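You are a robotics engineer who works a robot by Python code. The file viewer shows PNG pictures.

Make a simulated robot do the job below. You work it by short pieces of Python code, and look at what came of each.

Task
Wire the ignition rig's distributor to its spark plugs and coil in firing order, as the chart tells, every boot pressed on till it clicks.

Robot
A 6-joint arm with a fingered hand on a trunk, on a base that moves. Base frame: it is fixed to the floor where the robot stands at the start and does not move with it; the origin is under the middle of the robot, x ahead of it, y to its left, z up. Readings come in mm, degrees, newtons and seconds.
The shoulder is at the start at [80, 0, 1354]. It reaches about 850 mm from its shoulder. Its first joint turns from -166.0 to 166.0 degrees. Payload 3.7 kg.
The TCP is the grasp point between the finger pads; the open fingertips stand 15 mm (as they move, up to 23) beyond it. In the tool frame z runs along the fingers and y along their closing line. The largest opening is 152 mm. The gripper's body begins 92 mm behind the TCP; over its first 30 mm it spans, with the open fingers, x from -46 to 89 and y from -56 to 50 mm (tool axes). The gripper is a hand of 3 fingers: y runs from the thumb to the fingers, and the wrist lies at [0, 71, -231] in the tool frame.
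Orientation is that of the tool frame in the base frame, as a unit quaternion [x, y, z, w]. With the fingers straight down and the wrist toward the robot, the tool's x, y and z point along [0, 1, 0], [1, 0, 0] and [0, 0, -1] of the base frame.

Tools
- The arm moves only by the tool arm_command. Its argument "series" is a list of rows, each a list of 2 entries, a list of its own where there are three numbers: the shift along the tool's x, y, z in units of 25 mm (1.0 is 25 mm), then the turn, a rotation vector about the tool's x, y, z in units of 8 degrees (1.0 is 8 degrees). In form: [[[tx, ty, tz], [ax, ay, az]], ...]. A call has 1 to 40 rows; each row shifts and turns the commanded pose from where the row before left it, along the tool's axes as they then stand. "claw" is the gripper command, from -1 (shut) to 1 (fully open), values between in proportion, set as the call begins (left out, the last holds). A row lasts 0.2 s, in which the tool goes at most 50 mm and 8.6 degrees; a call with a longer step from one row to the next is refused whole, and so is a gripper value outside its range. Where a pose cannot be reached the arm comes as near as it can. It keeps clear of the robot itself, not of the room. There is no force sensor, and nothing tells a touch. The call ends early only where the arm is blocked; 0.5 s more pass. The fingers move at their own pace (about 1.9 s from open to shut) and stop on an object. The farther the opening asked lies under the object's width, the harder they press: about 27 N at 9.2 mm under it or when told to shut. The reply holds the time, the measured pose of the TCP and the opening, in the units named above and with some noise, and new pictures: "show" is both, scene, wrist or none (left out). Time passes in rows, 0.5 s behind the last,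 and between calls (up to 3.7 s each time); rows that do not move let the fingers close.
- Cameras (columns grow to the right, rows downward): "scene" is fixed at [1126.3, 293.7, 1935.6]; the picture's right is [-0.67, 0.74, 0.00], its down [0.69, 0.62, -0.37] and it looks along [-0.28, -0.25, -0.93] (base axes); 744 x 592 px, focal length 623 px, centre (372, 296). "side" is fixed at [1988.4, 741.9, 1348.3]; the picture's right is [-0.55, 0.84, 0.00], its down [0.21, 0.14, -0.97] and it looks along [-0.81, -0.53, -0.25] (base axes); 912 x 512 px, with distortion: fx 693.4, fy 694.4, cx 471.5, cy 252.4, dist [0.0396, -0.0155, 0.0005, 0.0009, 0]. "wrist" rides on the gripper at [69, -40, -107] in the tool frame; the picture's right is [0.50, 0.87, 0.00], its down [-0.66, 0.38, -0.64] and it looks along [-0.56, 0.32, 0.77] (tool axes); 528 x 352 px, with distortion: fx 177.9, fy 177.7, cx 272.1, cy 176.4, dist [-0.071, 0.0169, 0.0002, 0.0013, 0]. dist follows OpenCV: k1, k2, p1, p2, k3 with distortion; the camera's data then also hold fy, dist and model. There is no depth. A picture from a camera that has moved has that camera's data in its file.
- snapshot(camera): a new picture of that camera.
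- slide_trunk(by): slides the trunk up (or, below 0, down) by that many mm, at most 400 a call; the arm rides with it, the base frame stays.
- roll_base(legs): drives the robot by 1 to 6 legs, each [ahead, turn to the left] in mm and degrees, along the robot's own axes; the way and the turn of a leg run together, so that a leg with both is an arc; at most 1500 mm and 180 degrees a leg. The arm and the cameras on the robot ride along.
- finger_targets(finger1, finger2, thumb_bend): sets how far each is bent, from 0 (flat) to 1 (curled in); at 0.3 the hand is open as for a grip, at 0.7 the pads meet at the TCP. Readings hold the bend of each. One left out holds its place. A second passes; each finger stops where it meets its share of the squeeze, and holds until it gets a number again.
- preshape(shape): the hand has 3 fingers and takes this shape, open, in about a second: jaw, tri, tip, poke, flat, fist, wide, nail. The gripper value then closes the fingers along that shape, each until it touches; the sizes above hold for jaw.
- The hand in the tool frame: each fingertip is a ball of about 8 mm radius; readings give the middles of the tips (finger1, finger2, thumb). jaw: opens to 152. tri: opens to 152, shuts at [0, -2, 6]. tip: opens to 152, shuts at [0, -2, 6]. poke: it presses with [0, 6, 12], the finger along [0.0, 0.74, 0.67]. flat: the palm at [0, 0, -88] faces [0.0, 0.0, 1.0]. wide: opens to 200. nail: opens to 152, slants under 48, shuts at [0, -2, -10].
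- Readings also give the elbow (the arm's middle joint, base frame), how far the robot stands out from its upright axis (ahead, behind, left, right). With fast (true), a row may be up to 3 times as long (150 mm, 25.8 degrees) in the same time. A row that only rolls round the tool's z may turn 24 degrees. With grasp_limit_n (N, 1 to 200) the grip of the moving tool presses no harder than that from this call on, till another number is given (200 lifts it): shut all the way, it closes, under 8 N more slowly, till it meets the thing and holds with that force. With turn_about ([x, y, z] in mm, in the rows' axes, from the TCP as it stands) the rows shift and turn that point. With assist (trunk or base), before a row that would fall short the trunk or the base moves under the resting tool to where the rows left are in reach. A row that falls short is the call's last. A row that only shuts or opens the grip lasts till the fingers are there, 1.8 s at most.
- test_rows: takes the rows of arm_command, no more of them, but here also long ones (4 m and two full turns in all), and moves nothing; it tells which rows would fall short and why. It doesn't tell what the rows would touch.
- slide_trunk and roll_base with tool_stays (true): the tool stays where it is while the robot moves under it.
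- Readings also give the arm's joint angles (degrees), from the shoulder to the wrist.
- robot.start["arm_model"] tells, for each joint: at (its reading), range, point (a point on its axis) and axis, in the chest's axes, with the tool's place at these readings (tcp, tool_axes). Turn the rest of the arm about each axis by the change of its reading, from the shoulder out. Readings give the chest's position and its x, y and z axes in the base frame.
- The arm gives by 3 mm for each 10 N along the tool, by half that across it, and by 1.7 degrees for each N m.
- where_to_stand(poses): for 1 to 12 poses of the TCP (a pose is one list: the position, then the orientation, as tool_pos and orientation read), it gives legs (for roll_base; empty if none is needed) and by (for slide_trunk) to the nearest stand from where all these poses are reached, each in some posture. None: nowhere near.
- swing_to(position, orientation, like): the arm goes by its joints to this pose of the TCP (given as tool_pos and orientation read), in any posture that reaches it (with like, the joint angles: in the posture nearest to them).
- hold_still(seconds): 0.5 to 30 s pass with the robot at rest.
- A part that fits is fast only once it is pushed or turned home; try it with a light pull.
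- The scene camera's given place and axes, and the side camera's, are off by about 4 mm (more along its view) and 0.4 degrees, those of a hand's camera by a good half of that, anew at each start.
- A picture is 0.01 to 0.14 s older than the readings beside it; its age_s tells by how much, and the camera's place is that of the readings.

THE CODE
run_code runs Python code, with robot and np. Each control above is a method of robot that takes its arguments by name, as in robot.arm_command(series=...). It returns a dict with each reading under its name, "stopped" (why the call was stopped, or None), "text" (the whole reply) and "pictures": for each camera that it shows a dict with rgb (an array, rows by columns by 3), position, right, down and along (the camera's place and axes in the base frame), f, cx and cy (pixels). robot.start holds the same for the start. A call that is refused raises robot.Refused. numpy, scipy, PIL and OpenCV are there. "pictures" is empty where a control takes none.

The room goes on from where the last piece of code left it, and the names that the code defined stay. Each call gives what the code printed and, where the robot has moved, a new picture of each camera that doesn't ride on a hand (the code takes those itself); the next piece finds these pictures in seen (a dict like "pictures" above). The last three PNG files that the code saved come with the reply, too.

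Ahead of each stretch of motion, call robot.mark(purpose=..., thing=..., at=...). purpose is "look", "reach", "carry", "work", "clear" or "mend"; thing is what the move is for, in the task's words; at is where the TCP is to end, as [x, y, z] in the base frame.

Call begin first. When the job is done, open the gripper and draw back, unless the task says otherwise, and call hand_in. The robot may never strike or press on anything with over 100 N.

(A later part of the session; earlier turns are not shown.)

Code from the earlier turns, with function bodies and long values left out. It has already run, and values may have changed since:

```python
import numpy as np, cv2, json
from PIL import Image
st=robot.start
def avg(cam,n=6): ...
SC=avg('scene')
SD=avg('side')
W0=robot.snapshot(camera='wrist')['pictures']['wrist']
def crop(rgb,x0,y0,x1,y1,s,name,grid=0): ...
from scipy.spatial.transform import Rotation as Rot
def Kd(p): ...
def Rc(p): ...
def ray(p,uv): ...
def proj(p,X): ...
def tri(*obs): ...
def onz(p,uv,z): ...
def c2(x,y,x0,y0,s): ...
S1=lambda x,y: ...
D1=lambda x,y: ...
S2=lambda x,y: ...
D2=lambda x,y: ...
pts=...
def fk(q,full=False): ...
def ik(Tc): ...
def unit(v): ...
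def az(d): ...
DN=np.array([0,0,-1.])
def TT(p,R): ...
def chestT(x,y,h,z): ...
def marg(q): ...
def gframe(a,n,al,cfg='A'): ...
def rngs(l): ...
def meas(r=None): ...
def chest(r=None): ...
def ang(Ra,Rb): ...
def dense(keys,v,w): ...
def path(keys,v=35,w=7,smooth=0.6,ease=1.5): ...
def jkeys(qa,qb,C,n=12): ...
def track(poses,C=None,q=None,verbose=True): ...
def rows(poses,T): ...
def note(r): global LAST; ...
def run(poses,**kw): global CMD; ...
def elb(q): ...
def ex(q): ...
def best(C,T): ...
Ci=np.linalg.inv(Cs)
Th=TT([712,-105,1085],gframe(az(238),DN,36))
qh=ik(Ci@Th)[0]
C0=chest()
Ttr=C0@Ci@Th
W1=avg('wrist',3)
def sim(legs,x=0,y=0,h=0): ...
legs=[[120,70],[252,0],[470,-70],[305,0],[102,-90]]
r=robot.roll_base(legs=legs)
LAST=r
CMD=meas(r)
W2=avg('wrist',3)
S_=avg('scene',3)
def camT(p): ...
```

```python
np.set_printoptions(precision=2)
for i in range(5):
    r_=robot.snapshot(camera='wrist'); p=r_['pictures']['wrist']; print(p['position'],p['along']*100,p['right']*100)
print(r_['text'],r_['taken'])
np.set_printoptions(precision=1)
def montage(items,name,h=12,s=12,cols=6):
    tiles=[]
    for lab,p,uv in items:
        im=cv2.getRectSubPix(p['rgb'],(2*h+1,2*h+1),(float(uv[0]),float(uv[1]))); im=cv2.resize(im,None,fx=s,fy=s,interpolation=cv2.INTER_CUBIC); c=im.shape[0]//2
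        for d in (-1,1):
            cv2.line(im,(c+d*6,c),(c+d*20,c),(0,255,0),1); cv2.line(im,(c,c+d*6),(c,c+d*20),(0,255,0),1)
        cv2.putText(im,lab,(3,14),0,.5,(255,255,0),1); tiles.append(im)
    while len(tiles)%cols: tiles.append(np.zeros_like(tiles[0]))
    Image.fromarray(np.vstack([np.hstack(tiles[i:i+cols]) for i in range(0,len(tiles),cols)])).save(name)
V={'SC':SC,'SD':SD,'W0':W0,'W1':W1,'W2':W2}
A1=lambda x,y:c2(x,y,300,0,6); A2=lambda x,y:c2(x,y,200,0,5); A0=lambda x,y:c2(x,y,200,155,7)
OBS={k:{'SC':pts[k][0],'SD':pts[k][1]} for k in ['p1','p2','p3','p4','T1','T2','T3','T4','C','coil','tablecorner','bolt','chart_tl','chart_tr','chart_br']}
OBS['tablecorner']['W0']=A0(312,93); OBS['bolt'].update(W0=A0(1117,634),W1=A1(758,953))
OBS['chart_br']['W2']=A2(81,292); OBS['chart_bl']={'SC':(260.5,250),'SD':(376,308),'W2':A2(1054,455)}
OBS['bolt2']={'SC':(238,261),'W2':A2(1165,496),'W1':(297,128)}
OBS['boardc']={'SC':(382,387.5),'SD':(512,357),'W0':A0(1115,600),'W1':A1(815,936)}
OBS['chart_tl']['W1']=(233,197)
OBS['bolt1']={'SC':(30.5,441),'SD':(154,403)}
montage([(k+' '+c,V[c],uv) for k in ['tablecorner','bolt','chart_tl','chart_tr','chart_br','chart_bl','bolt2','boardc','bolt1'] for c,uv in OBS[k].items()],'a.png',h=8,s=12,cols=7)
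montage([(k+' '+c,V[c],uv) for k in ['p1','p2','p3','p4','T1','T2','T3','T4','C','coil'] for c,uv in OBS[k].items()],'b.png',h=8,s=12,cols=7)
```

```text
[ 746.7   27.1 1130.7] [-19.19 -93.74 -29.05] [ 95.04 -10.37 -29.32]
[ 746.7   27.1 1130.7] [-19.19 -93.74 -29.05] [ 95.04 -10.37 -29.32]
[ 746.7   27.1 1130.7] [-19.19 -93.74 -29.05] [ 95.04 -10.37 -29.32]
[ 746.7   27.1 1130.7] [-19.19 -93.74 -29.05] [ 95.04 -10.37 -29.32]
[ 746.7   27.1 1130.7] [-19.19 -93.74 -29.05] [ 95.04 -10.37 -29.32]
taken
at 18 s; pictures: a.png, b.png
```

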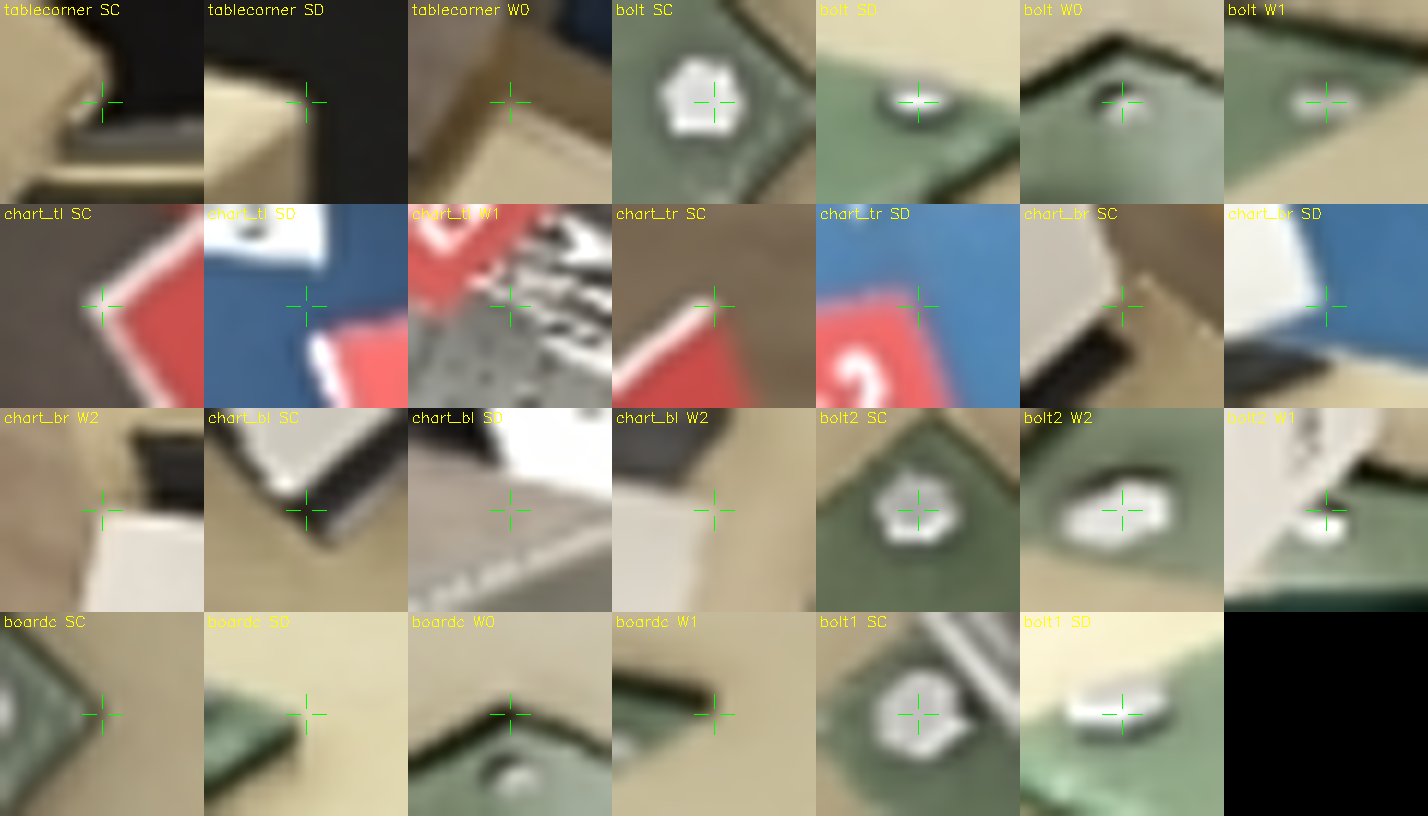

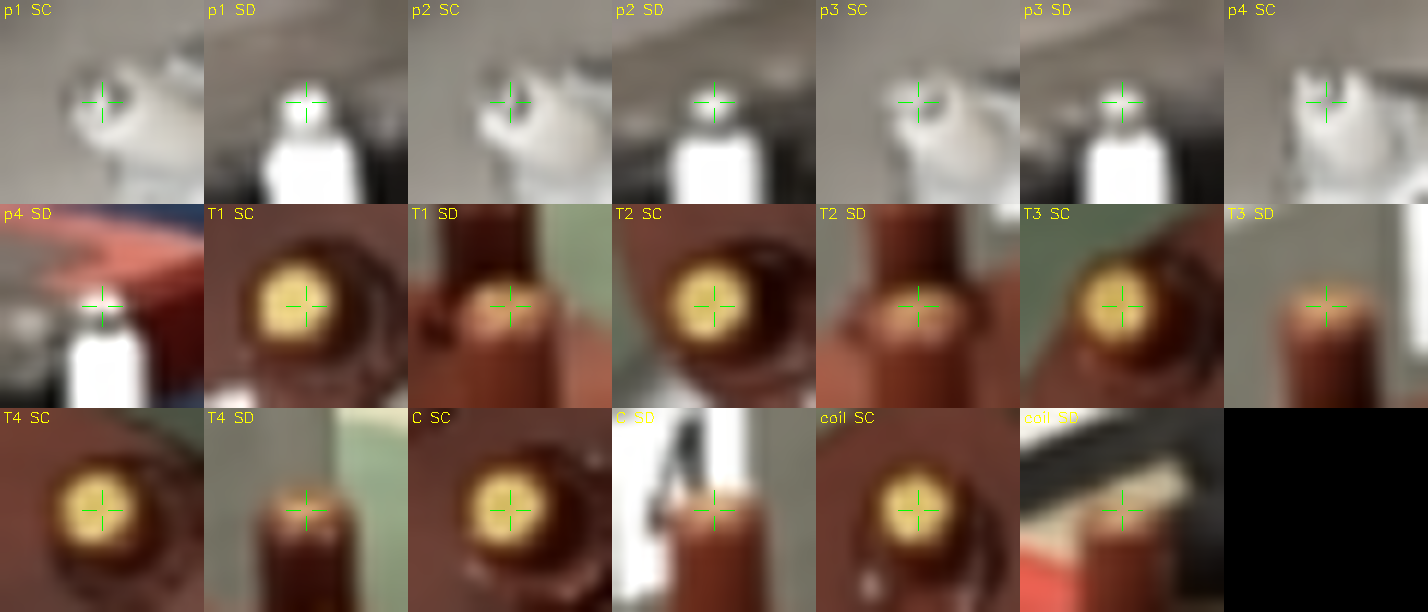

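```python
from scipy.optimize import least_squares
corr={'bolt':{'SC':(-1,-.2),'W0':(0,.3),'W1':(-.2,0)},'chart_tl':{'SC':(.5,.8),'SD':(1.3,2.3)},'chart_tr':{'SC':(.2,.2),'SD':(-1.2,-1.2)},'chart_br':{'SC':(-.3,-1),'SD':(-.3,0)},
'chart_bl':{'SC':(-1.5,-.8),'SD':(.2,-2.7),'W2':(-.7,-1.4)},'bolt2':{'SC':(-.2,0),'W2':(-.3,.3),'W1':(-.4,1.2)},'boardc':{'SD':(-.5,.3),'W0':(0,.5),'W1':(-.2,-.2)},'bolt1':{'SD':(-.4,-.7)},
'T1':{'SC':(-.9,-.2),'SD':(-.2,.3)},'T2':{'SC':(-.4,-.2),'SD':(0,.4)},'T3':{'SC':(-.5,-.2),'SD':(.2,.1)},'T4':{'SC':(-.5,-.1),'SD':(.1,.1)},'C':{'SC':(-.3,-.1),'SD':(.1,0)},'coil':{'SC':(-.3,-.1),'SD':(.1,.1)}}
del OBS['tablecorner']; del OBS['chart_tl']['W1']
for k,d in corr.items():
    for c,o in d.items(): OBS[k][c]=tuple(np.array(OBS[k][c])+o)
OBS['rBn']={'SC':S2(386,238),'SD':D2(395,215),'W1':A1(476,252),'W2':A2(434,28),'W0':A0(443,405)}
OBS['kIn']={'SC':S2(282,303),'SD':D2(305,210),'W1':A1(368,470),'W2':A2(612,95)}
OBS['kJn']={'SC':S2(315,205),'W1':A1(330,264),'W2':A2(461,148)}
OBS['rAn']={'SC':S2(213,392),'W1':A1(340,562),'W2':A2(787,74)}
OBS['rCn']={'SC':S2(678,610),'SD':D2(770,318),'W1':A1(1200,541)}
OBS['kGn']={'SC':S2(660,315),'SD':D2(685,190),'W1':A1(1190,130),'W0':A0(332,612)}
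OBS['rDn']={'SC':S2(925,492),'SD':D2(988,286),'W0':A0(443,405)}; del OBS['rBn']['W0']; OBS['rBn']['W0']=A0(320,714)
CAL={'scene':np.zeros(6),'side':np.zeros(6),'wrist':np.zeros(6)}
def kind(p): return {744:'scene',912:'side',528:'wrist'}[p['rgb'].shape[1]]
def adj(p,d):
    R=Rc(p).T; q=dict(p); q['position']=np.array(p['position'])+R@d[:3]; R2=R@Rot.from_rotvec(np.radians(d[3:])).as_matrix(); q['right'],q['down'],q['along']=R2.T; return q
def cal(p): return adj(p,CAL[kind(p)])
def BA(verbose=True):
    global PB
    ks=list(OBS); wv=[c for c in V if kind(V[c])=='wrist']
    X0=[tri(*[(cal(V[c]),uv) for c,uv in OBS[k].items()])[0] for k in ks]
    def unpack(x): return dict(zip(['scene','side','wrist'],x[:18].reshape(3,6))),dict(zip(wv,x[18:18+6*len(wv)].reshape(-1,6))),x[18+6*len(wv):].reshape(-1,3)
    def f(x,rep=False):
        c,pv,X=unpack(x); res=[c['scene']/[4,4,7,.4,.4,.4],c['side']/[4,4,7,.4,.4,.4],c['wrist']/[2.3,2.3,3,.25,.25,.25]]+[pv[w]/[.7,.7,.7,.12,.12,.12] for w in wv]
        for cn,p in V.items():
            idx=[i for i,k in enumerate(ks) if cn in OBS[k]]
            if not idx: continue
            pp=adj(p,c[kind(p)]+pv.get(cn,0)); e=proj(pp,X[idx]).reshape(-1,2)-np.array([OBS[ks[i]][cn] for i in idx]); res.append(e.ravel()/.45)
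            if rep: print(cn,'rms',np.sqrt((e**2).mean()).round(2),[(ks[i],ee.round(1).tolist()) for i,ee in zip(idx,e) if np.abs(ee).max()>.9])
        return np.concatenate(res)
    s=least_squares(f,np.r_[np.zeros(18+6*len(wv)),np.ravel(X0)],loss='soft_l1',f_scale=2); c,pv,X=unpack(s.x); CAL.update(c); PB=dict(zip(ks,X))
    if verbose:
        f(s.x,True); print({k:np.round(v,2).tolist() for k,v in c.items()})
    return pv
BA()
for k,v in PB.items(): print(k,v)
```

```text
SC rms 0.23 []
SD rms 1.06 [('chart_bl', [3.0, 6.2])]
W0 rms 0.55 [('kGn', [0.9, 1.2])]
W1 rms 0.18 []
W2 rms 0.33 []
{'scene': [-1.9, 6.01, -1.59, -0.09, 0.01, -0.36], 'side': [-0.8, -0.67, 0.38, -0.26, 0.13, -0.1], 'wrist': [-1.52, 0.6, 0.76, 0.07, 0.09, -0.13]}
p1 [1322.9 -144.5  955.1]
p2 [1237.9 -142.3  954.8]
p3 [1153.5 -140.   954.8]
p4 [1069.2 -136.8  954.1]
T1 [1201.1   62.7  930.5]
T2 [1235.3   27.   931.1]
T3 [1199.1   -7.5  930.7]
T4 [1165.3   28.6  930.6]
C [1200.3   27.7  945.4]
coil [1000.1   43.   955.8]
bolt [937.6 119.9 829. ]
chart_tl [ 878.8 -345.4 1085.3]
chart_tr [ 497.7 -336.8 1084. ]
chart_br [ 500.7 -218.2  830.4]
chart_bl [ 882.4 -228.4  832.3]
bolt2 [ 928.1 -241.9  828.4]
boardc [923.5 134.4 823.9]
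bolt1 [1408.3 -253.1  829.3]
rBn [ 657.1 -120.2  829.7]
kIn [ 711.9 -126.5  843.5]
kJn [ 664.7 -152.8  828.6]
rAn [ 756.2 -122.8  834. ]
rCn [703.5  73.8 836.2]
kGn [616.6 -12.1 846. ]
rDn [597.3 111.  826.1]
at 18 s; pictures: none, as the robot has not moved
```

```python
del OBS['chart_bl']['SD']; BA()
from scipy.spatial import ConvexHull
from scipy.ndimage import map_coordinates
DIM={'k':[10.,33.,46.,5.5],'r':[9.,50.,64.,5.]}   # radius, cylinder length, whole length, neck radius
def basis(a):
    a=unit(a); u=np.cross(a,[0,0,1.]) if abs(a[2])<.9 else np.cross(a,[1.,0,0]); u=unit(u); return u,np.cross(a,u)
TH=np.linspace(0,2*np.pi,48,endpoint=False)
def bpts(tip,a,dim):
    u,v=basis(a); ring=np.outer(np.cos(TH),u)+np.outer(np.sin(TH),v)
    return np.vstack([tip-a*s+ring*rr for s,rr in ((0,dim[0]),(dim[1],dim[0]),(dim[2],dim[3]))])
def hull(p,X):
    uv=proj(p,X); return uv[ConvexHull(uv).vertices]
def samples(H,step=1.0):
    Hc=np.vstack([H,H[:1]]); d=np.diff(Hc,axis=0); l=np.linalg.norm(d,axis=1); s=np.r_[0,np.cumsum(l)]; t=np.arange(0,s[-1],step); i=np.clip(np.searchsorted(s,t,'right')-1,0,len(l)-1)
    return Hc[i]+d[i]*((t-s[i])/l[i])[:,None],np.c_[d[i,1],-d[i,0]]/l[i][:,None]
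def sdist(H,E):
    d=np.roll(H,-1,0)-H; n=np.c_[d[:,1],-d[:,0]]/np.linalg.norm(d,axis=1)[:,None]; return (E@n.T-(H*n).sum(1)).max(1)
def isb(c,col):
    R,G,B_=c[...,0],c[...,1],c[...,2]
    if col=='r': return (R>70)&(R>1.55*G)&(R>1.55*B_)
    return (c.max(-1)<105)&(c.max(-1)-c.min(-1)<20)
def isocc(c):
    R,G,B_=c[...,0],c[...,1],c[...,2]; return ((G>R+12)&(B_>R+8)&(B_>.82*G))|(B_>R+30)
def edges(p,H,col,rng):
    S,N=samples(H); t=np.arange(-rng-2,rng+2.01,.25); Q=S[:,None]+N[:,None]*t[None,:,None]; im=p['rgb'].astype(np.float32)
    c=np.stack([map_coordinates(im[...,k],[Q[...,1],Q[...,0]],order=1,mode='nearest') for k in range(3)],-1)
    g=np.linalg.norm(c[:,4:]-c[:,:-4],axis=-1); g=np.pad(g,((0,0),(2,2))); ins=np.roll(isb(c,col),6,1); out=np.roll(isocc(c)|(isb(c,col)&(g<1e9)&(col=='k')&(c.max(-1)<60)),-7,1)
    sc_=g*ins*(~out); sc_[:,:8]=0; sc_[:,-8:]=0; j=sc_.argmax(1); ii=np.arange(len(S)); ok=(sc_[ii,j]>14)&(S[:,0]>2)&(S[:,1]>2)&(S[:,0]<im.shape[1]-3)&(S[:,1]<im.shape[0]-3)
    j=np.clip(j,3,len(t)-4); w=np.stack([g[ii,j+k] for k in range(-3,4)],1)**2+1e-6; tt=t[j]+.25*(w*np.arange(-3,4)).sum(1)/w.sum(1)
    return (S+N*tt[:,None])[ok]
def fitboot(views,tip,a,col,fitdim=False,prior=(15,15),rngs=(4,3,2,1.5),name=None,zoom=8,masks=None):
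    tip=np.array(tip,float); a=unit(a); dim=np.array(DIM[col]); u,v=basis(a); mid=tip-a*dim[2]/2
    def un(x):
        aa=unit(a+np.radians(x[3])*u+np.radians(x[4])*v); return mid+x[:3]+aa*dim[2]/2,aa,(dim+x[5:9] if fitdim else dim)
    x=np.zeros(9 if fitdim else 5)
    for rg in rngs:
        E=[edges(p,hull(p,bpts(*un(x))),col,rg) for p in views]
        if masks: E=[e[m(e)] if m and len(e) else e for e,m in zip(E,masks)]
        def f(x):
            X=bpts(*un(x)); return np.concatenate([sdist(hull(p,X),e)/.5 for p,e in zip(views,E) if len(e)]+[x[:3]/prior[0]*3,x[3:5]/prior[1]*3,x[5:]/2])
        x=least_squares(f,x,loss='cauchy',f_scale=1.5,diff_step=None,x_scale=1).x
    t_,a_,d_=un(x); X=bpts(t_,a_,d_)
    print('tip',t_,'a',a_*100,'az',round(np.degrees(np.arctan2(a_[1],a_[0]))%360,1),'el',round(np.degrees(np.arcsin(a_[2])),1),'dim',d_,[(len(e),round(float(np.median(np.abs(sdist(hull(p,X),e)))),2)) if len(e) else 0 for p,e in zip(views,E)])
    if name: overlay(views,[X],name,E)
    return t_,a_,d_
def overlay(views,Xs,name,E=None,size=460,marks=()):
    tiles=[]
    for i,p in enumerate(views):
        Hs=[hull(p,X) for X in Xs]; Al=np.vstack(Hs); c=(Al.max(0)+Al.min(0))/2; h=int(np.ptp(Al,axis=0).max()*.7)+4; s=size/(2*h+1)
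        im=cv2.resize(cv2.getRectSubPix(p['rgb'],(2*h+1,2*h+1),(float(c[0]),float(c[1]))),(size,size),interpolation=cv2.INTER_CUBIC); im=(255*(im/255.)**.75).astype(np.uint8)
        m=lambda q:((np.array(q)-c+h+.5)*s-.5)
        for H in Hs: cv2.polylines(im,[np.round(m(H)*16).astype(np.int32)],True,(0,255,0),1,cv2.LINE_AA,4)
        if E is not None:
            for e in m(E[i]) if len(E[i]) else []: cv2.circle(im,(int(round(e[0])),int(round(e[1]))),1,(255,255,0),-1)
        for X in marks:
            e=m(proj(p,X)); cv2.drawMarker(im,(int(round(e[0])),int(round(e[1]))),(255,0,255),0,10)
        tiles.append(im)
    cols=min(3,len(tiles))
    while len(tiles)%cols: tiles.append(np.zeros_like(tiles[0]))
    Image.fromarray(np.vstack([np.hstack(tiles[i:i+cols]) for i in range(0,len(tiles),cols)])).save(name)
vs=[cal(V[c]) for c in ['SC','W1','W2','SD']]
a0=unit([-.5,-.85,-.15]); kI=fitboot(vs,PB['kIn']+a0*46,a0,'k',True,name='a.png')
a0=unit([-.1,-1,.05]); rA=fitboot(vs,PB['rAn']+a0*64,a0,'r',True,name='b.png')
a0=unit([-.62,-.78,0]); rB=fitboot(vs,PB['rBn']+a0*64,a0,'r',True)
a0=unit([-.58,-.8,0]); kJ=fitboot(vs[:3],PB['kJn']+a0*46,a0,'k',True,name='c.png')
```

```text
SC rms 0.17 []
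SD rms 0.21 []
W0 rms 0.55 [('kGn', [0.9, 1.3])]
W1 rms 0.17 []
W2 rms 0.15 []
{'scene': [-0.57, 3.82, -3.14, -0.2, -0.08, -0.27], 'side': [0.19, 0.24, -0.99, -0.17, 0.1, 0.26], 'wrist': [-1.02, 0.62, 1.36, 0.04, 0.06, -0.15]}
tip [ 685.9 -162.   827.2] a [-56.7 -76.1 -31.4] az 233.3 el -18.3 dim [11.1 33.8 45.5  5.4] [(36, 0.23), (57, 0.14), (57, 0.09), (18, 0.52)]
tip [ 746.2 -187.4  837. ] a [-15.6 -98.7   4.3] az 261.0 el 2.4 dim [ 9.2 50.1 61.1  5.8] [(76, 0.29), (81, 0.32), (114, 0.18), (52, 0.66)]
tip [ 616.8 -169.4  827.4] a [-62.7 -77.7  -5.6] az 231.1 el -3.2 dim [ 9.  49.7 58.8  5.1] [(67, 0.34), (104, 0.21), (95, 0.22), (36, 0.56)]
tip [ 635.1 -189.3  828. ] a [-64.  -76.6   4.8] az 230.1 el 2.7 dim [11.2 33.8 41.8  7.2] [(53, 0.31), (63, 0.17), (71, 0.09)]
at 18 s; pictures: a.png, b.png, c.png
```

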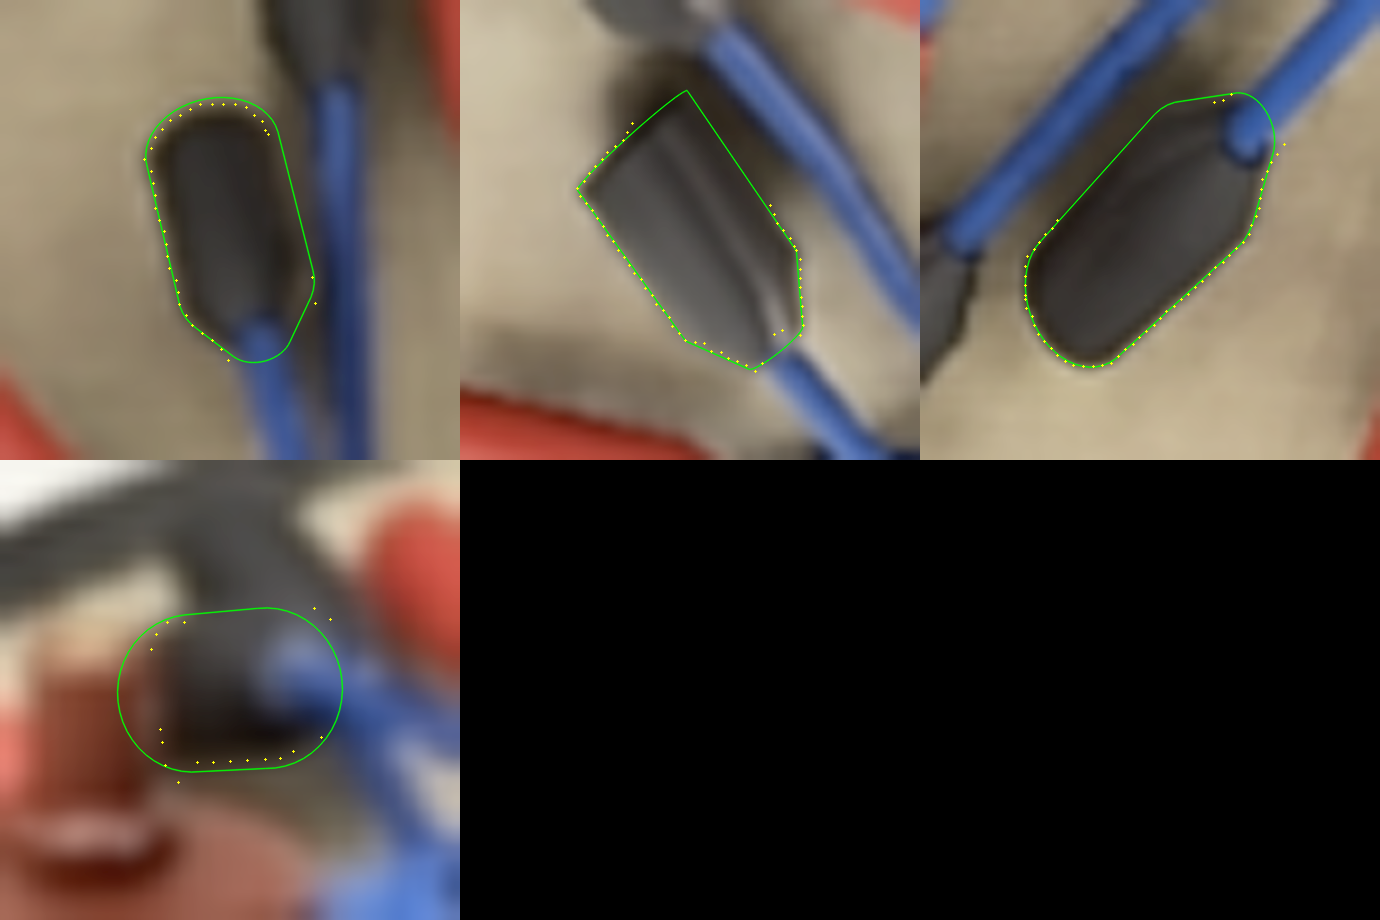

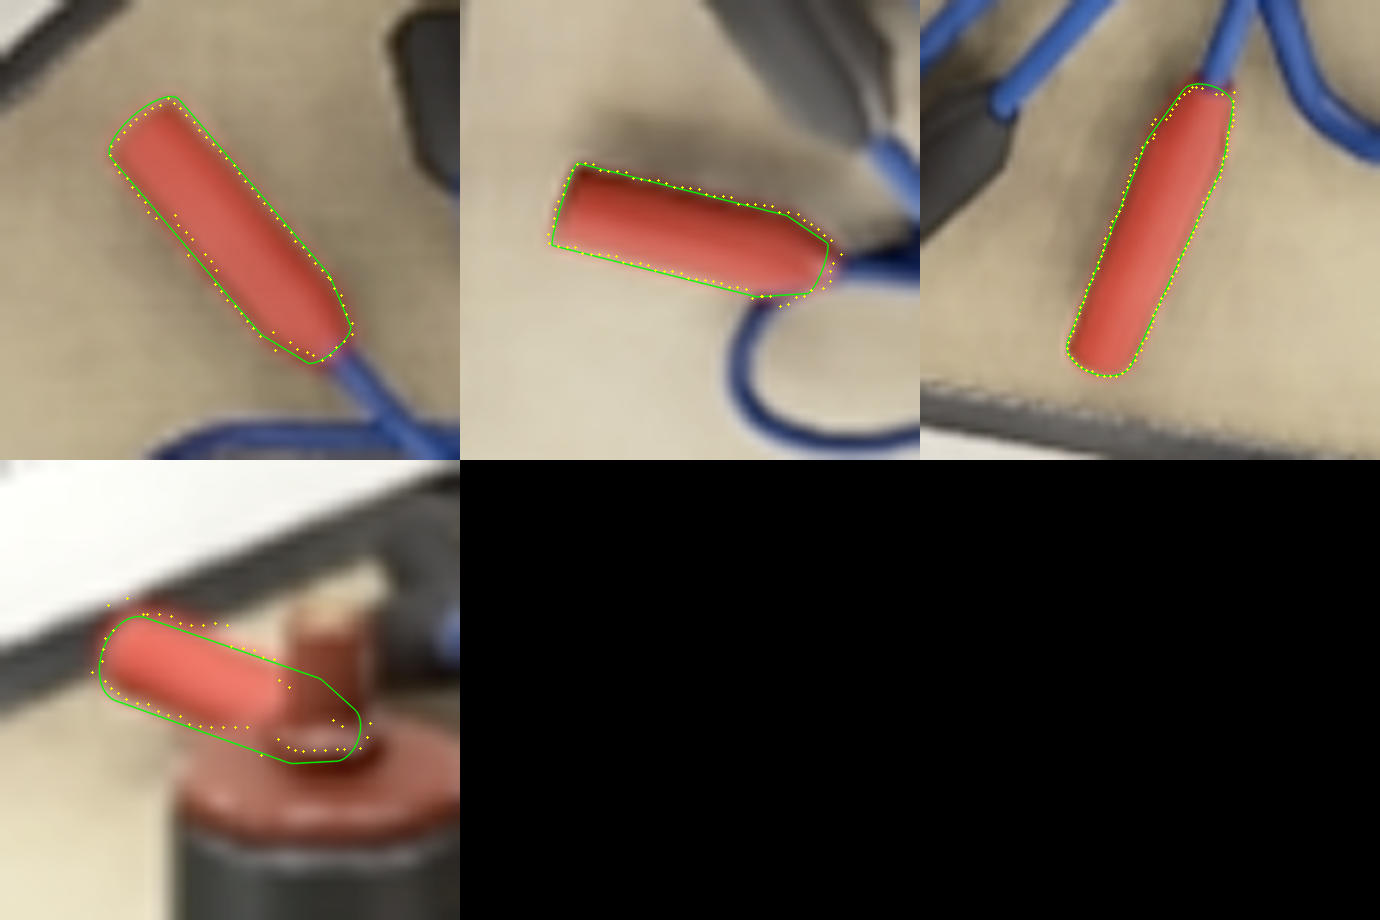

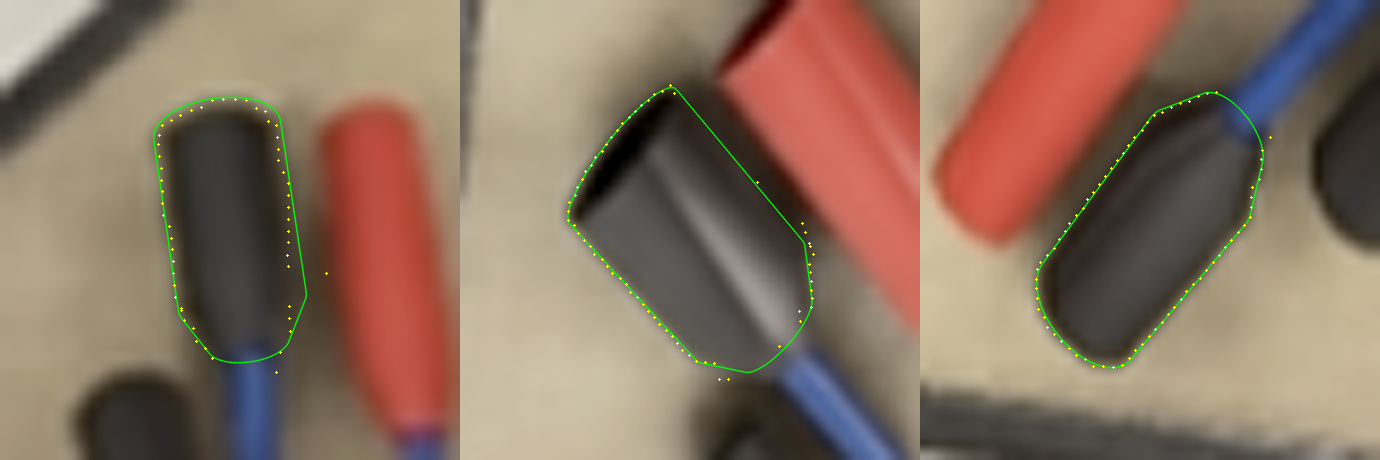

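```python
DIM['k']=[10.5,33.,45.5,5.4]; DIM['r']=[9.,48.,62.,5.2]
ZT=818.
def gpose(tip,a,s,al,cfg,yoff,n=DN,zoff=6):
    R=gframe(a,n,al,cfg); return TT(np.array(tip)-unit(a)*s-R@np.array([0,yoff,zoff]),R)
def back(T,d): return T@TT([0,0,-d],np.eye(3))
def shift(T,d): N=T.copy(); N[:3,3]+=d; return N
def wpic(n=3):
    p=avg('wrist',n); p['tool']=meas().copy(); return p
Tg=gpose(rA[0],rA[1],32,30,'A',-14); print(Tg[:3,3],ik(np.linalg.inv(chest())@Tg))
ps=path([CMD,back(Tg,50)],v=35,w=7); ok,ms,qs=track(ps)
print(robot.test_rows(series=rows(ps+[Tg],CMD))['text'])
if ok and ms<15:
    robot.mark(purpose='reach',thing='red boot of the first lead',at=Tg[:3,3].tolist())
    run(ps); W3=wpic(); crop(W3['rgb'],0,0,528,352,2,'c.png')
    rA2=fitboot([cal(W3),cal(W1),cal(W2),cal(SC)],rA[0],rA[1],'r',True,name='a.png')
```

```text
[ 765.5 -154.8  840.7] [array([  7.3,  31.3,   0. ,  56.3, -46.4, -65.9, -63.9])]
rows 8 maxstep 5.9 minmarg 6.3 end [  7.2  25.2   0.   76.1 -43.1 -75.7 -73.9]
every row is in reach
fingertips at the last pose, as now bent (base frame): [[772.0, -149.0, 830.0], [770.0, -168.0, 842.0], [716.0, -150.0, 836.0]]
t 20.2 pos [770.0, -127.8, 884.2] dev [0.3 0.6 1.3] ang [ 0.2 -0.2  0.3] q [7.4, 25.1, 0.0, 76.4, -42.6, -75.7, -74.5] stopped None
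tip [ 746.3 -187.6  837.4] a [-15.2 -98.6   6.2] az 261.3 el 3.5 dim [ 9.3 49.  61.   5.3] [(111, 0.19), (80, 0.32), (116, 0.19), (76, 0.45)]
at 20 s; pictures: scene, side, c.png, a.png
```

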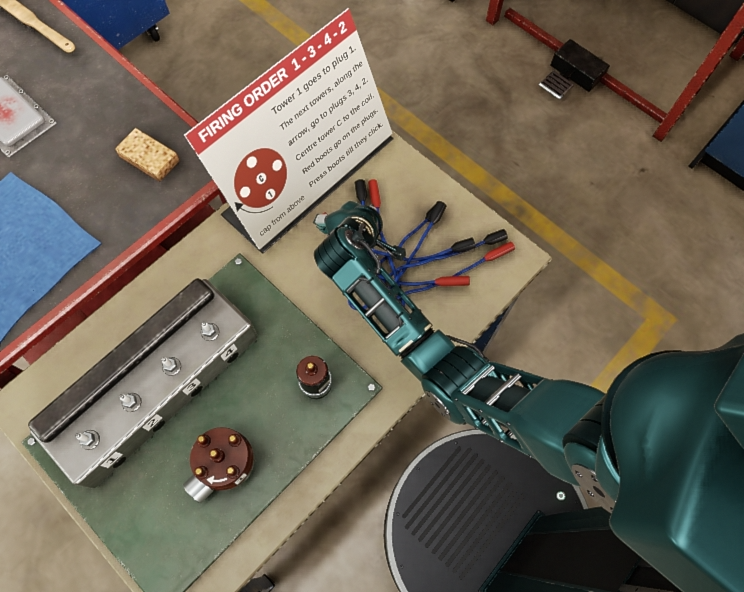

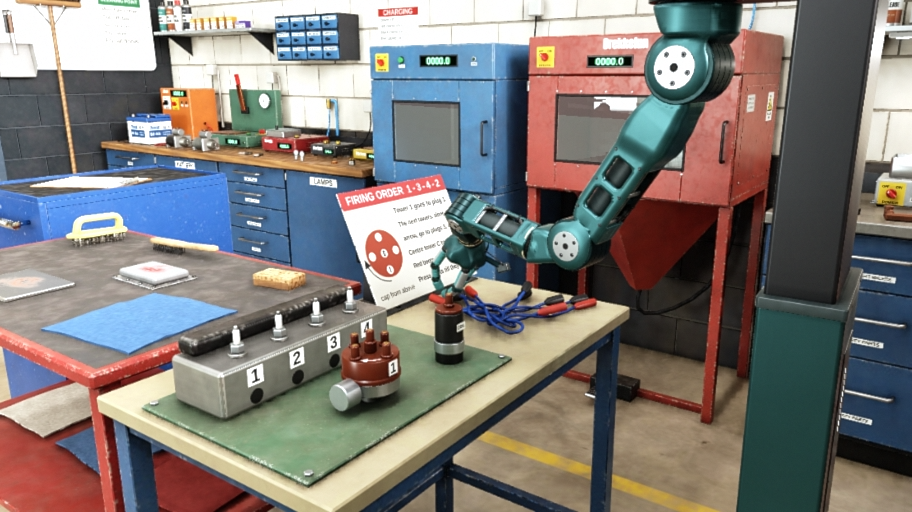

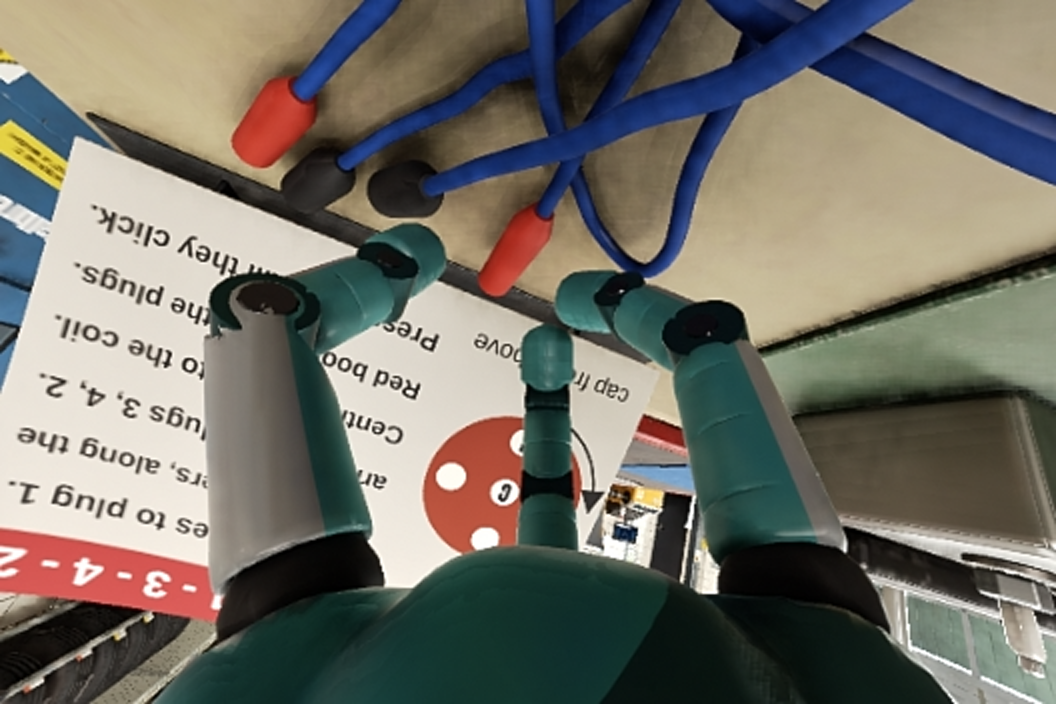

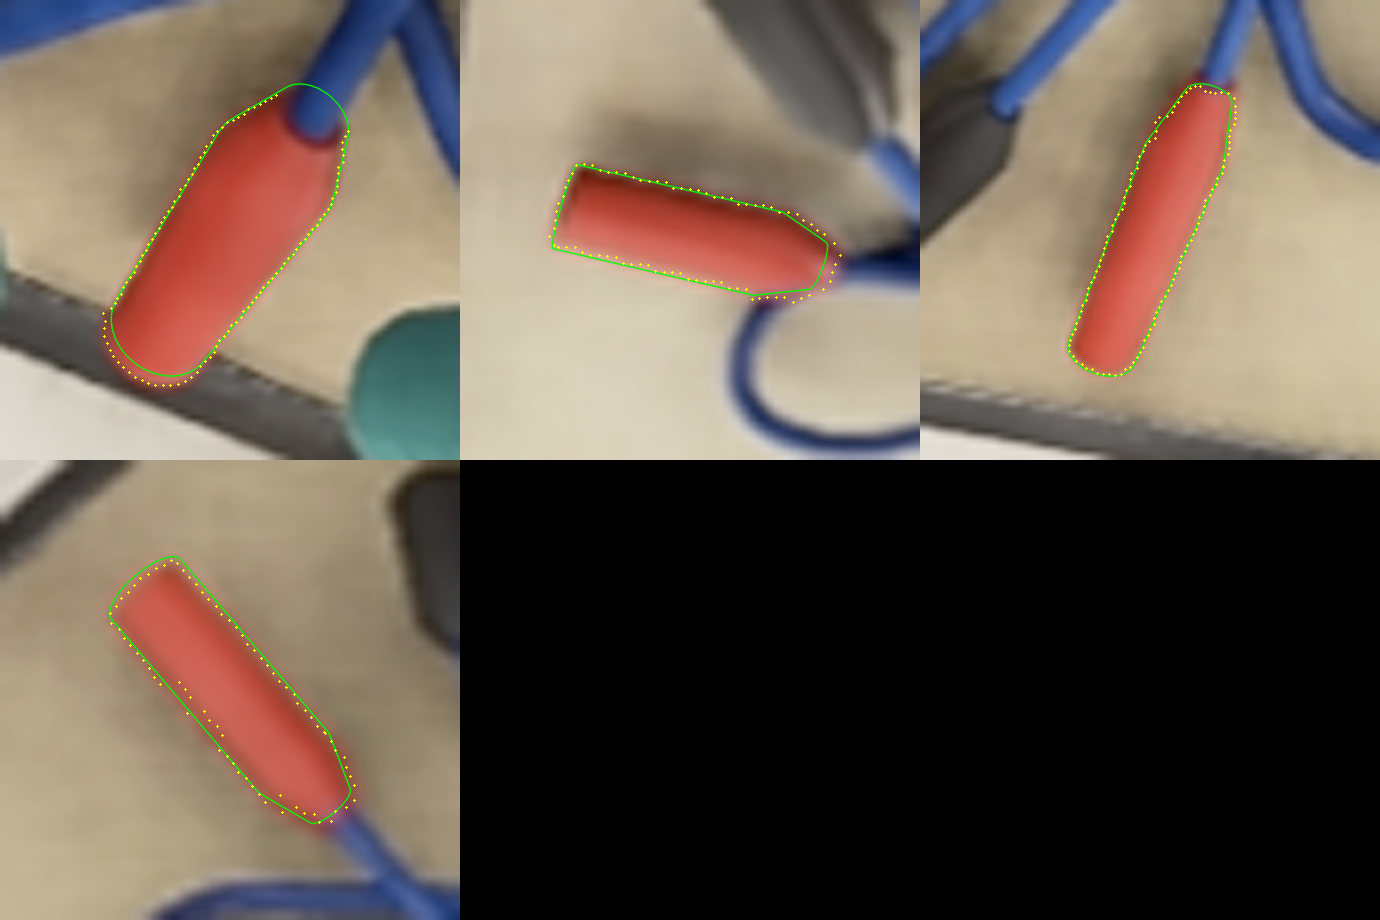

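```python
def draw_tips(p,name,z=4,box=(150,80,370,240)):
    q=cal(p); im=cv2.resize(p['rgb'][box[1]:box[3],box[0]:box[2]],None,fx=z,fy=z,interpolation=cv2.INTER_CUBIC); M=p['tool']
    sph=np.random.RandomState(0).randn(1500,3); sph/=np.linalg.norm(sph,axis=1)[:,None]
    for t in LAST['fingertips']:
        H=hull(q,M[:3,:3]@t+M[:3,3]+8*sph); cv2.polylines(im,[np.round(((H-box[:2]+.5)*z-.5)*16).astype(np.int32)],True,(255,255,0),1,cv2.LINE_AA,4)
    Image.fromarray(im).save(name)
draw_tips(W3,'a.png',6)
print(np.linalg.inv(W3['tool'])@camT(W3))
cS,cD,c1=cal(SC),cal(SD),cal(W1)
print('I loop',tri((cS,S2(490,868)),(c1,A1(935,805)),(cD,D2(640,432))))
print('H loop',tri((cS,S2(260,730)),(c1,A1(538,875))))
print('L1 loop',tri((cS,S2(118,462)),(c1,A1(272,650))))
for z in (850,860,870,880,890): X=onz(cS,S2(345,570),z); print(z,X,proj(c1,X),proj(cal(W3),X),proj(cD,X))
```

```text
[[   0.5   -0.7   -0.6   69.6]
 [   0.9    0.4    0.3  -38.3]
 [  -0.    -0.6    0.8 -106.6]
 [   0.     0.     0.     1. ]]
I loop (array([824.4,  92.7, 833.8]), [np.float64(7.358343565597192), np.float64(11.934231951857589), np.float64(5.171949877939415)])
H loop (array([857.6,  -6.8, 865.7]), [np.float64(3.6682627863877615), np.float64(3.668262786387752)])
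L1 loop (array([ 802.9, -131.8,  831.6]), [np.float64(0.9617921639894285), np.float64(0.9617921639895165)])
850 [782.6 -28.3 850. ] [399.  117.6] [420.9 -12. ] [479.7 308.6]
860 [785.8 -25.3 860. ] [399.4 123. ] [442.2  -2.5] [480.1 304.9]
870 [789.  -22.3 870. ] [399.8 128.3] [469.3   9.4] [480.4 301.1]
880 [792.2 -19.3 880. ] [400.2 133.7] [505.8  24.3] [480.8 297.4]
890 [795.4 -16.3 890. ] [400.6 139.1] [560.4  42.8] [481.2 293.5]
at 20 s; pictures: a.png
```

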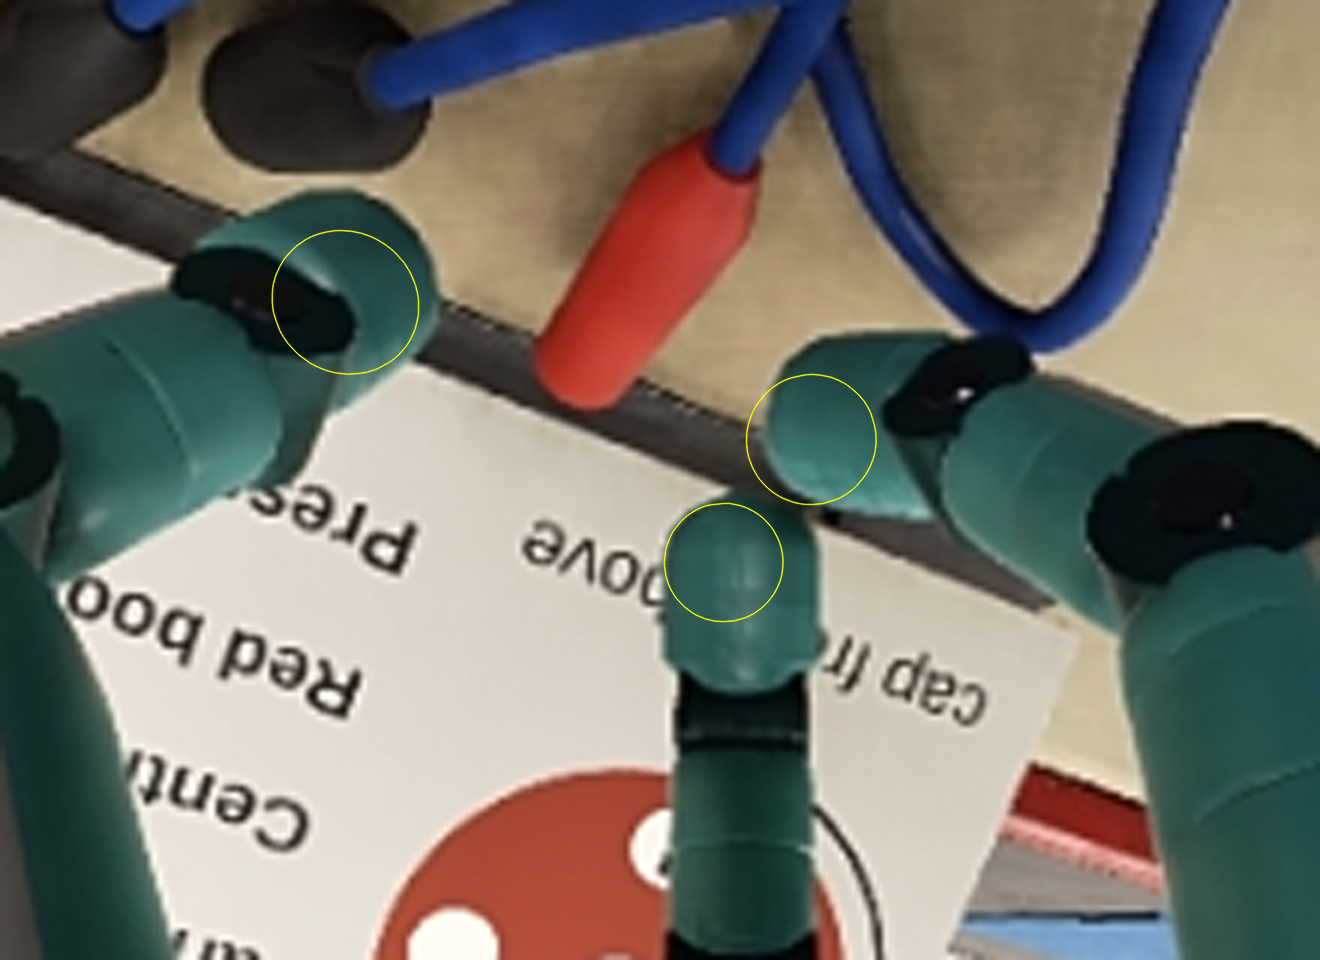

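```python
V['W3']=W3; B3=lambda x,y:c2(x,y,150,80,6)
OBS['chart_br']['W3']=(37.6,68.2); OBS['chart_bl']['W3']=B3(1079,633); OBS['rAn']['W3']=B3(735,157); OBS['kIn']['W3']=B3(385,86); OBS['kJn']['W3']=(170.8,80.3); OBS['rBn']['W3']=(150.8,43.8)
WP=np.array([-2.5,0,0,0,0,0]); WS=np.array([.5,2.3,3,.25,.25,.25]); EXTRA=[]
def BA(verbose=True):
    global PB,PV
    ks=list(OBS); wv=[c for c in V if kind(V[c])=='wrist']
    X0=[tri(*[(cal(V[c]),uv) for c,uv in OBS[k].items()])[0] for k in ks]
    def unpack(x): return dict(zip(['scene','side','wrist'],x[:18].reshape(3,6))),dict(zip(wv,x[18:18+6*len(wv)].reshape(-1,6))),x[18+6*len(wv):].reshape(-1,3)
    def f(x,rep=False):
        c,pv,X=unpack(x); res=[c['scene']/[4,4,7,.4,.4,.4],c['side']/[4,4,7,.4,.4,.4],(c['wrist']-WP)/WS]+[pv[w]/[.7,.7,.7,.12,.12,.12] for w in wv]
        for cn,p in V.items():
            idx=[i for i,k in enumerate(ks) if cn in OBS[k]]
            if not idx: continue
            pp=adj(p,c[kind(p)]+pv.get(cn,0)); e=proj(pp,X[idx]).reshape(-1,2)-np.array([OBS[ks[i]][cn] for i in idx]); res.append(e.ravel()/.4)
            if rep: print(cn,'rms',np.sqrt((e**2).mean()).round(2),[(ks[i],ee.round(1).tolist()) for i,ee in zip(idx,e) if np.abs(ee).max()>.9],np.round(pv.get(cn,0),2).tolist())
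        return np.concatenate(res)
    s=least_squares(f,np.r_[np.zeros(18+6*len(wv)),np.ravel(X0)],loss='soft_l1',f_scale=2); c,PV,X=unpack(s.x); CAL.update(c); PB=dict(zip(ks,X))
    if verbose:
        f(s.x,True); print({k:np.round(v,2).tolist() for k,v in c.items()})
BA()
print({k:PB[k].round(1).tolist() for k in ['p1','p2','p3','p4','T1','T2','T3','T4','C','coil','rAn']})
rA2=fitboot([cal(W3),cal(W1),cal(W2),cal(SC)],rA2[0],rA2[1],'r')
Tg=gpose(rA2[0],rA2[1],32,30,'A',-14)
def comp(T):   # take out the standing offset between commanded and measured pose
    M=meas(); N=T.copy(); N[:3,3]-=M[:3,3]-CMD[:3,3]; N[:3,:3]=CMD[:3,:3]@M[:3,:3].T@T[:3,:3]; return N
robot.mark(purpose='reach',thing='red boot of the first lead',at=Tg[:3,3].tolist())
r=robot.finger_targets(finger1=0.695,finger2=0.695,thumb_bend=0.54); LAST=r
run(path([CMD,comp(Tg)],v=18)); print(Tg[:3,3],LAST['fingertips'])
W4=wpic(); draw_tips(W4,'a.png',5)
f4=fitboot([cal(W4)],rA2[0],rA2[1],'r',prior=(6,6)); Mi=np.linalg.inv(meas()); print('in tool',Mi[:3,:3]@(f4[0]-32*f4[1])+Mi[:3,3],Mi[:3,:3]@f4[1]*100)
```

```text
SC rms 0.2 [] 0
SD rms 0.21 [] 0
W0 rms 0.59 [('kGn', [0.8, 1.4])] [0.17, 0.23, 0.18, -0.02, 0.05, -0.06]
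W1 rms 0.25 [] [-0.03, 0.25, -0.52, -0.03, -0.05, 0.05]
W2 rms 0.35 [('chart_br', [0.9, 0.2])] [-0.42, 0.14, 0.26, -0.06, -0.0, 0.02]
W3 rms 0.28 [] [0.72, -0.39, 0.09, 0.12, 0.01, -0.05]
{'scene': [0.38, 2.75, -2.14, -0.12, -0.12, -0.27], 'side': [1.18, -0.26, 3.43, -0.06, 0.06, 0.31], 'wrist': [-2.3, 2.95, 0.71, 0.03, 0.05, -0.18]}
{'p1': [1320.6, -145.2, 960.9], 'p2': [1235.8, -142.8, 960.6], 'p3': [1151.7, -140.5, 960.6], 'p4': [1067.6, -137.1, 959.7], 'T1': [1199.3, 61.3, 934.8], 'T2': [1233.4, 25.7, 935.6], 'T3': [1197.2, -8.6, 935.5], 'T4': [1163.5, 27.4, 935.1], 'C': [1198.4, 26.5, 949.8], 'coil': [998.6, 41.9, 959.9], 'rAn': [755.6, -123.4, 839.2]}
tip [ 745.3 -187.5  842.3] a [-15.9 -98.2   9.7] az 260.8 el 5.6 dim [ 9.  48.  62.   5.2] [(111, 0.35), (81, 0.42), (116, 0.29), (77, 0.43)]
t 22.4 pos [764.3, -154.5, 842.6] dev [-0.4  1.   0.2] ang [ 0.4 -0.3  0.1] q [7.4, 29.2, 0.0, 59.1, -47.2, -64.4, -62.0] stopped None
[ 764.8 -154.8  844.1] [[9.5, 4.2, 5.9], [-8.3, 4.9, 6.2], [-0.4, -38.8, 6.1]]
tip [ 744.3 -182.9  844.8] a [-14.6 -98.7   6.9] az 261.6 el 4.0 dim [ 9.  48.  62.   5.2] [(112, 0.15)]
in tool [  0.5 -15.6  -0.4] [-85.4   1.5  52.1]
at 23 s; pictures: scene, side, a.png
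```

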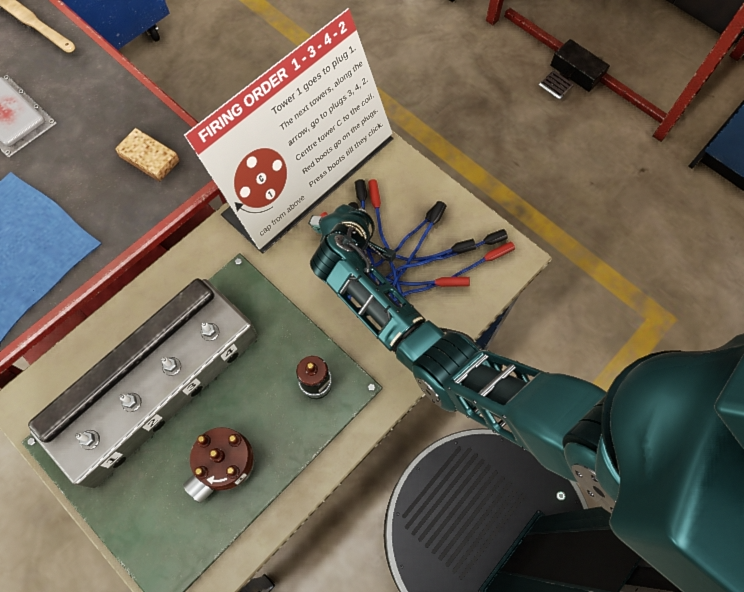

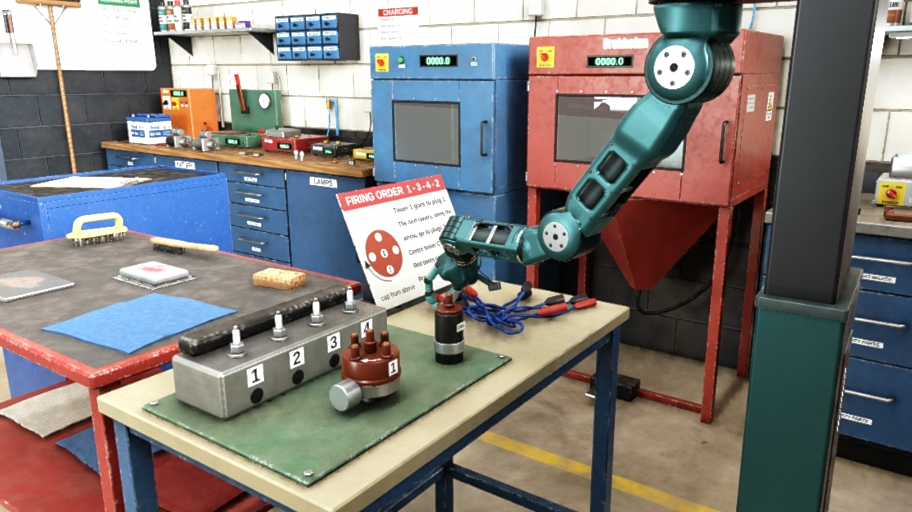

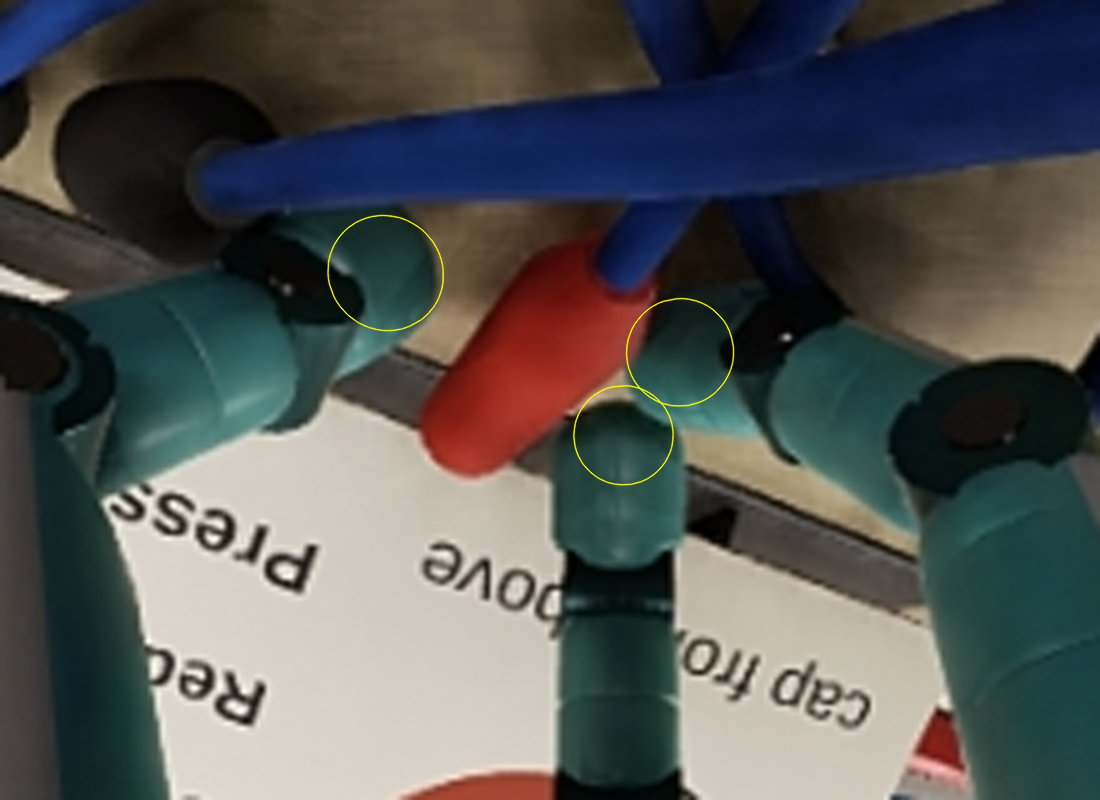

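```python
WP=np.array([-2.3,0.2,0,0,0,0]); WS=np.array([.5,.7,2.5,.25,.25,.25]); BA()
print({k:PB[k].round(1).tolist() for k in ['p1','p2','p3','p4','T1','T2','T3','T4','C','coil','rAn','bolt']})
def tot(f,s=0,M=None):
    Mi=np.linalg.inv(meas() if M is None else M); return Mi[:3,:3]@(f[0]-s*f[1])+Mi[:3,3],Mi[:3,:3]@f[1]
def show_in(f,s):
    g,a=tot(f,s); n=unit(np.array([0,0,1.])-a*a[2]); print('grip pt in tool',g,'axis',a*100,'tilt',round(np.degrees(np.arcsin(a[2])),1),'beyond tips',round((g-[0,g[1],6])@n,1))
def fixed(n=3): return cal(avg('scene',n)),cal(avg('side',n))
s4,d4=fixed()
draw_tips(W4,'a.png',5)
f4=fitboot([cal(W4),s4,d4],rA2[0],rA2[1],'r',prior=(8,8),name='b.png'); show_in(f4,32)
```

```text
SC rms 0.2 [] 0
SD rms 0.21 [] 0
W0 rms 0.6 [('kGn', [0.9, 1.4])] [0.13, 0.23, 0.22, -0.01, 0.04, -0.06]
W1 rms 0.25 [] [0.06, 0.26, -0.64, -0.03, -0.04, 0.07]
W2 rms 0.36 [] [-0.47, 0.15, 0.27, -0.06, -0.0, 0.01]
W3 rms 0.29 [] [0.88, -0.32, 0.19, 0.11, 0.02, -0.05]
{'scene': [0.64, 2.94, -1.47, -0.16, -0.12, -0.27], 'side': [1.34, 0.1, 2.4, -0.13, 0.07, 0.3], 'wrist': [-2.04, 0.54, 1.04, 0.01, 0.07, -0.13]}
{'p1': [1321.0, -145.0, 959.1], 'p2': [1236.1, -142.6, 958.7], 'p3': [1151.9, -140.3, 958.6], 'p4': [1067.8, -136.9, 957.7], 'T1': [1199.6, 61.7, 933.0], 'T2': [1233.7, 26.1, 933.8], 'T3': [1197.6, -8.3, 933.7], 'T4': [1163.8, 27.7, 933.2], 'C': [1198.7, 26.9, 948.0], 'coil': [998.7, 42.3, 957.9], 'rAn': [755.4, -123.2, 836.7], 'bolt': [936.7, 118.7, 830.6]}
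tip [ 743.8 -183.   842.4] a [-14.6 -98.7   6.3] az 261.6 el 3.6 dim [ 9.  48.  62.   5.2] [(110, 0.14), (9, 1.19), (36, 0.71)]
grip pt in tool [  1.7 -16.2   1.5] axis [-85.1   1.5  52.6] tilt 31.7 beyond tips -2.9
at 23 s; pictures: a.png, b.png
```

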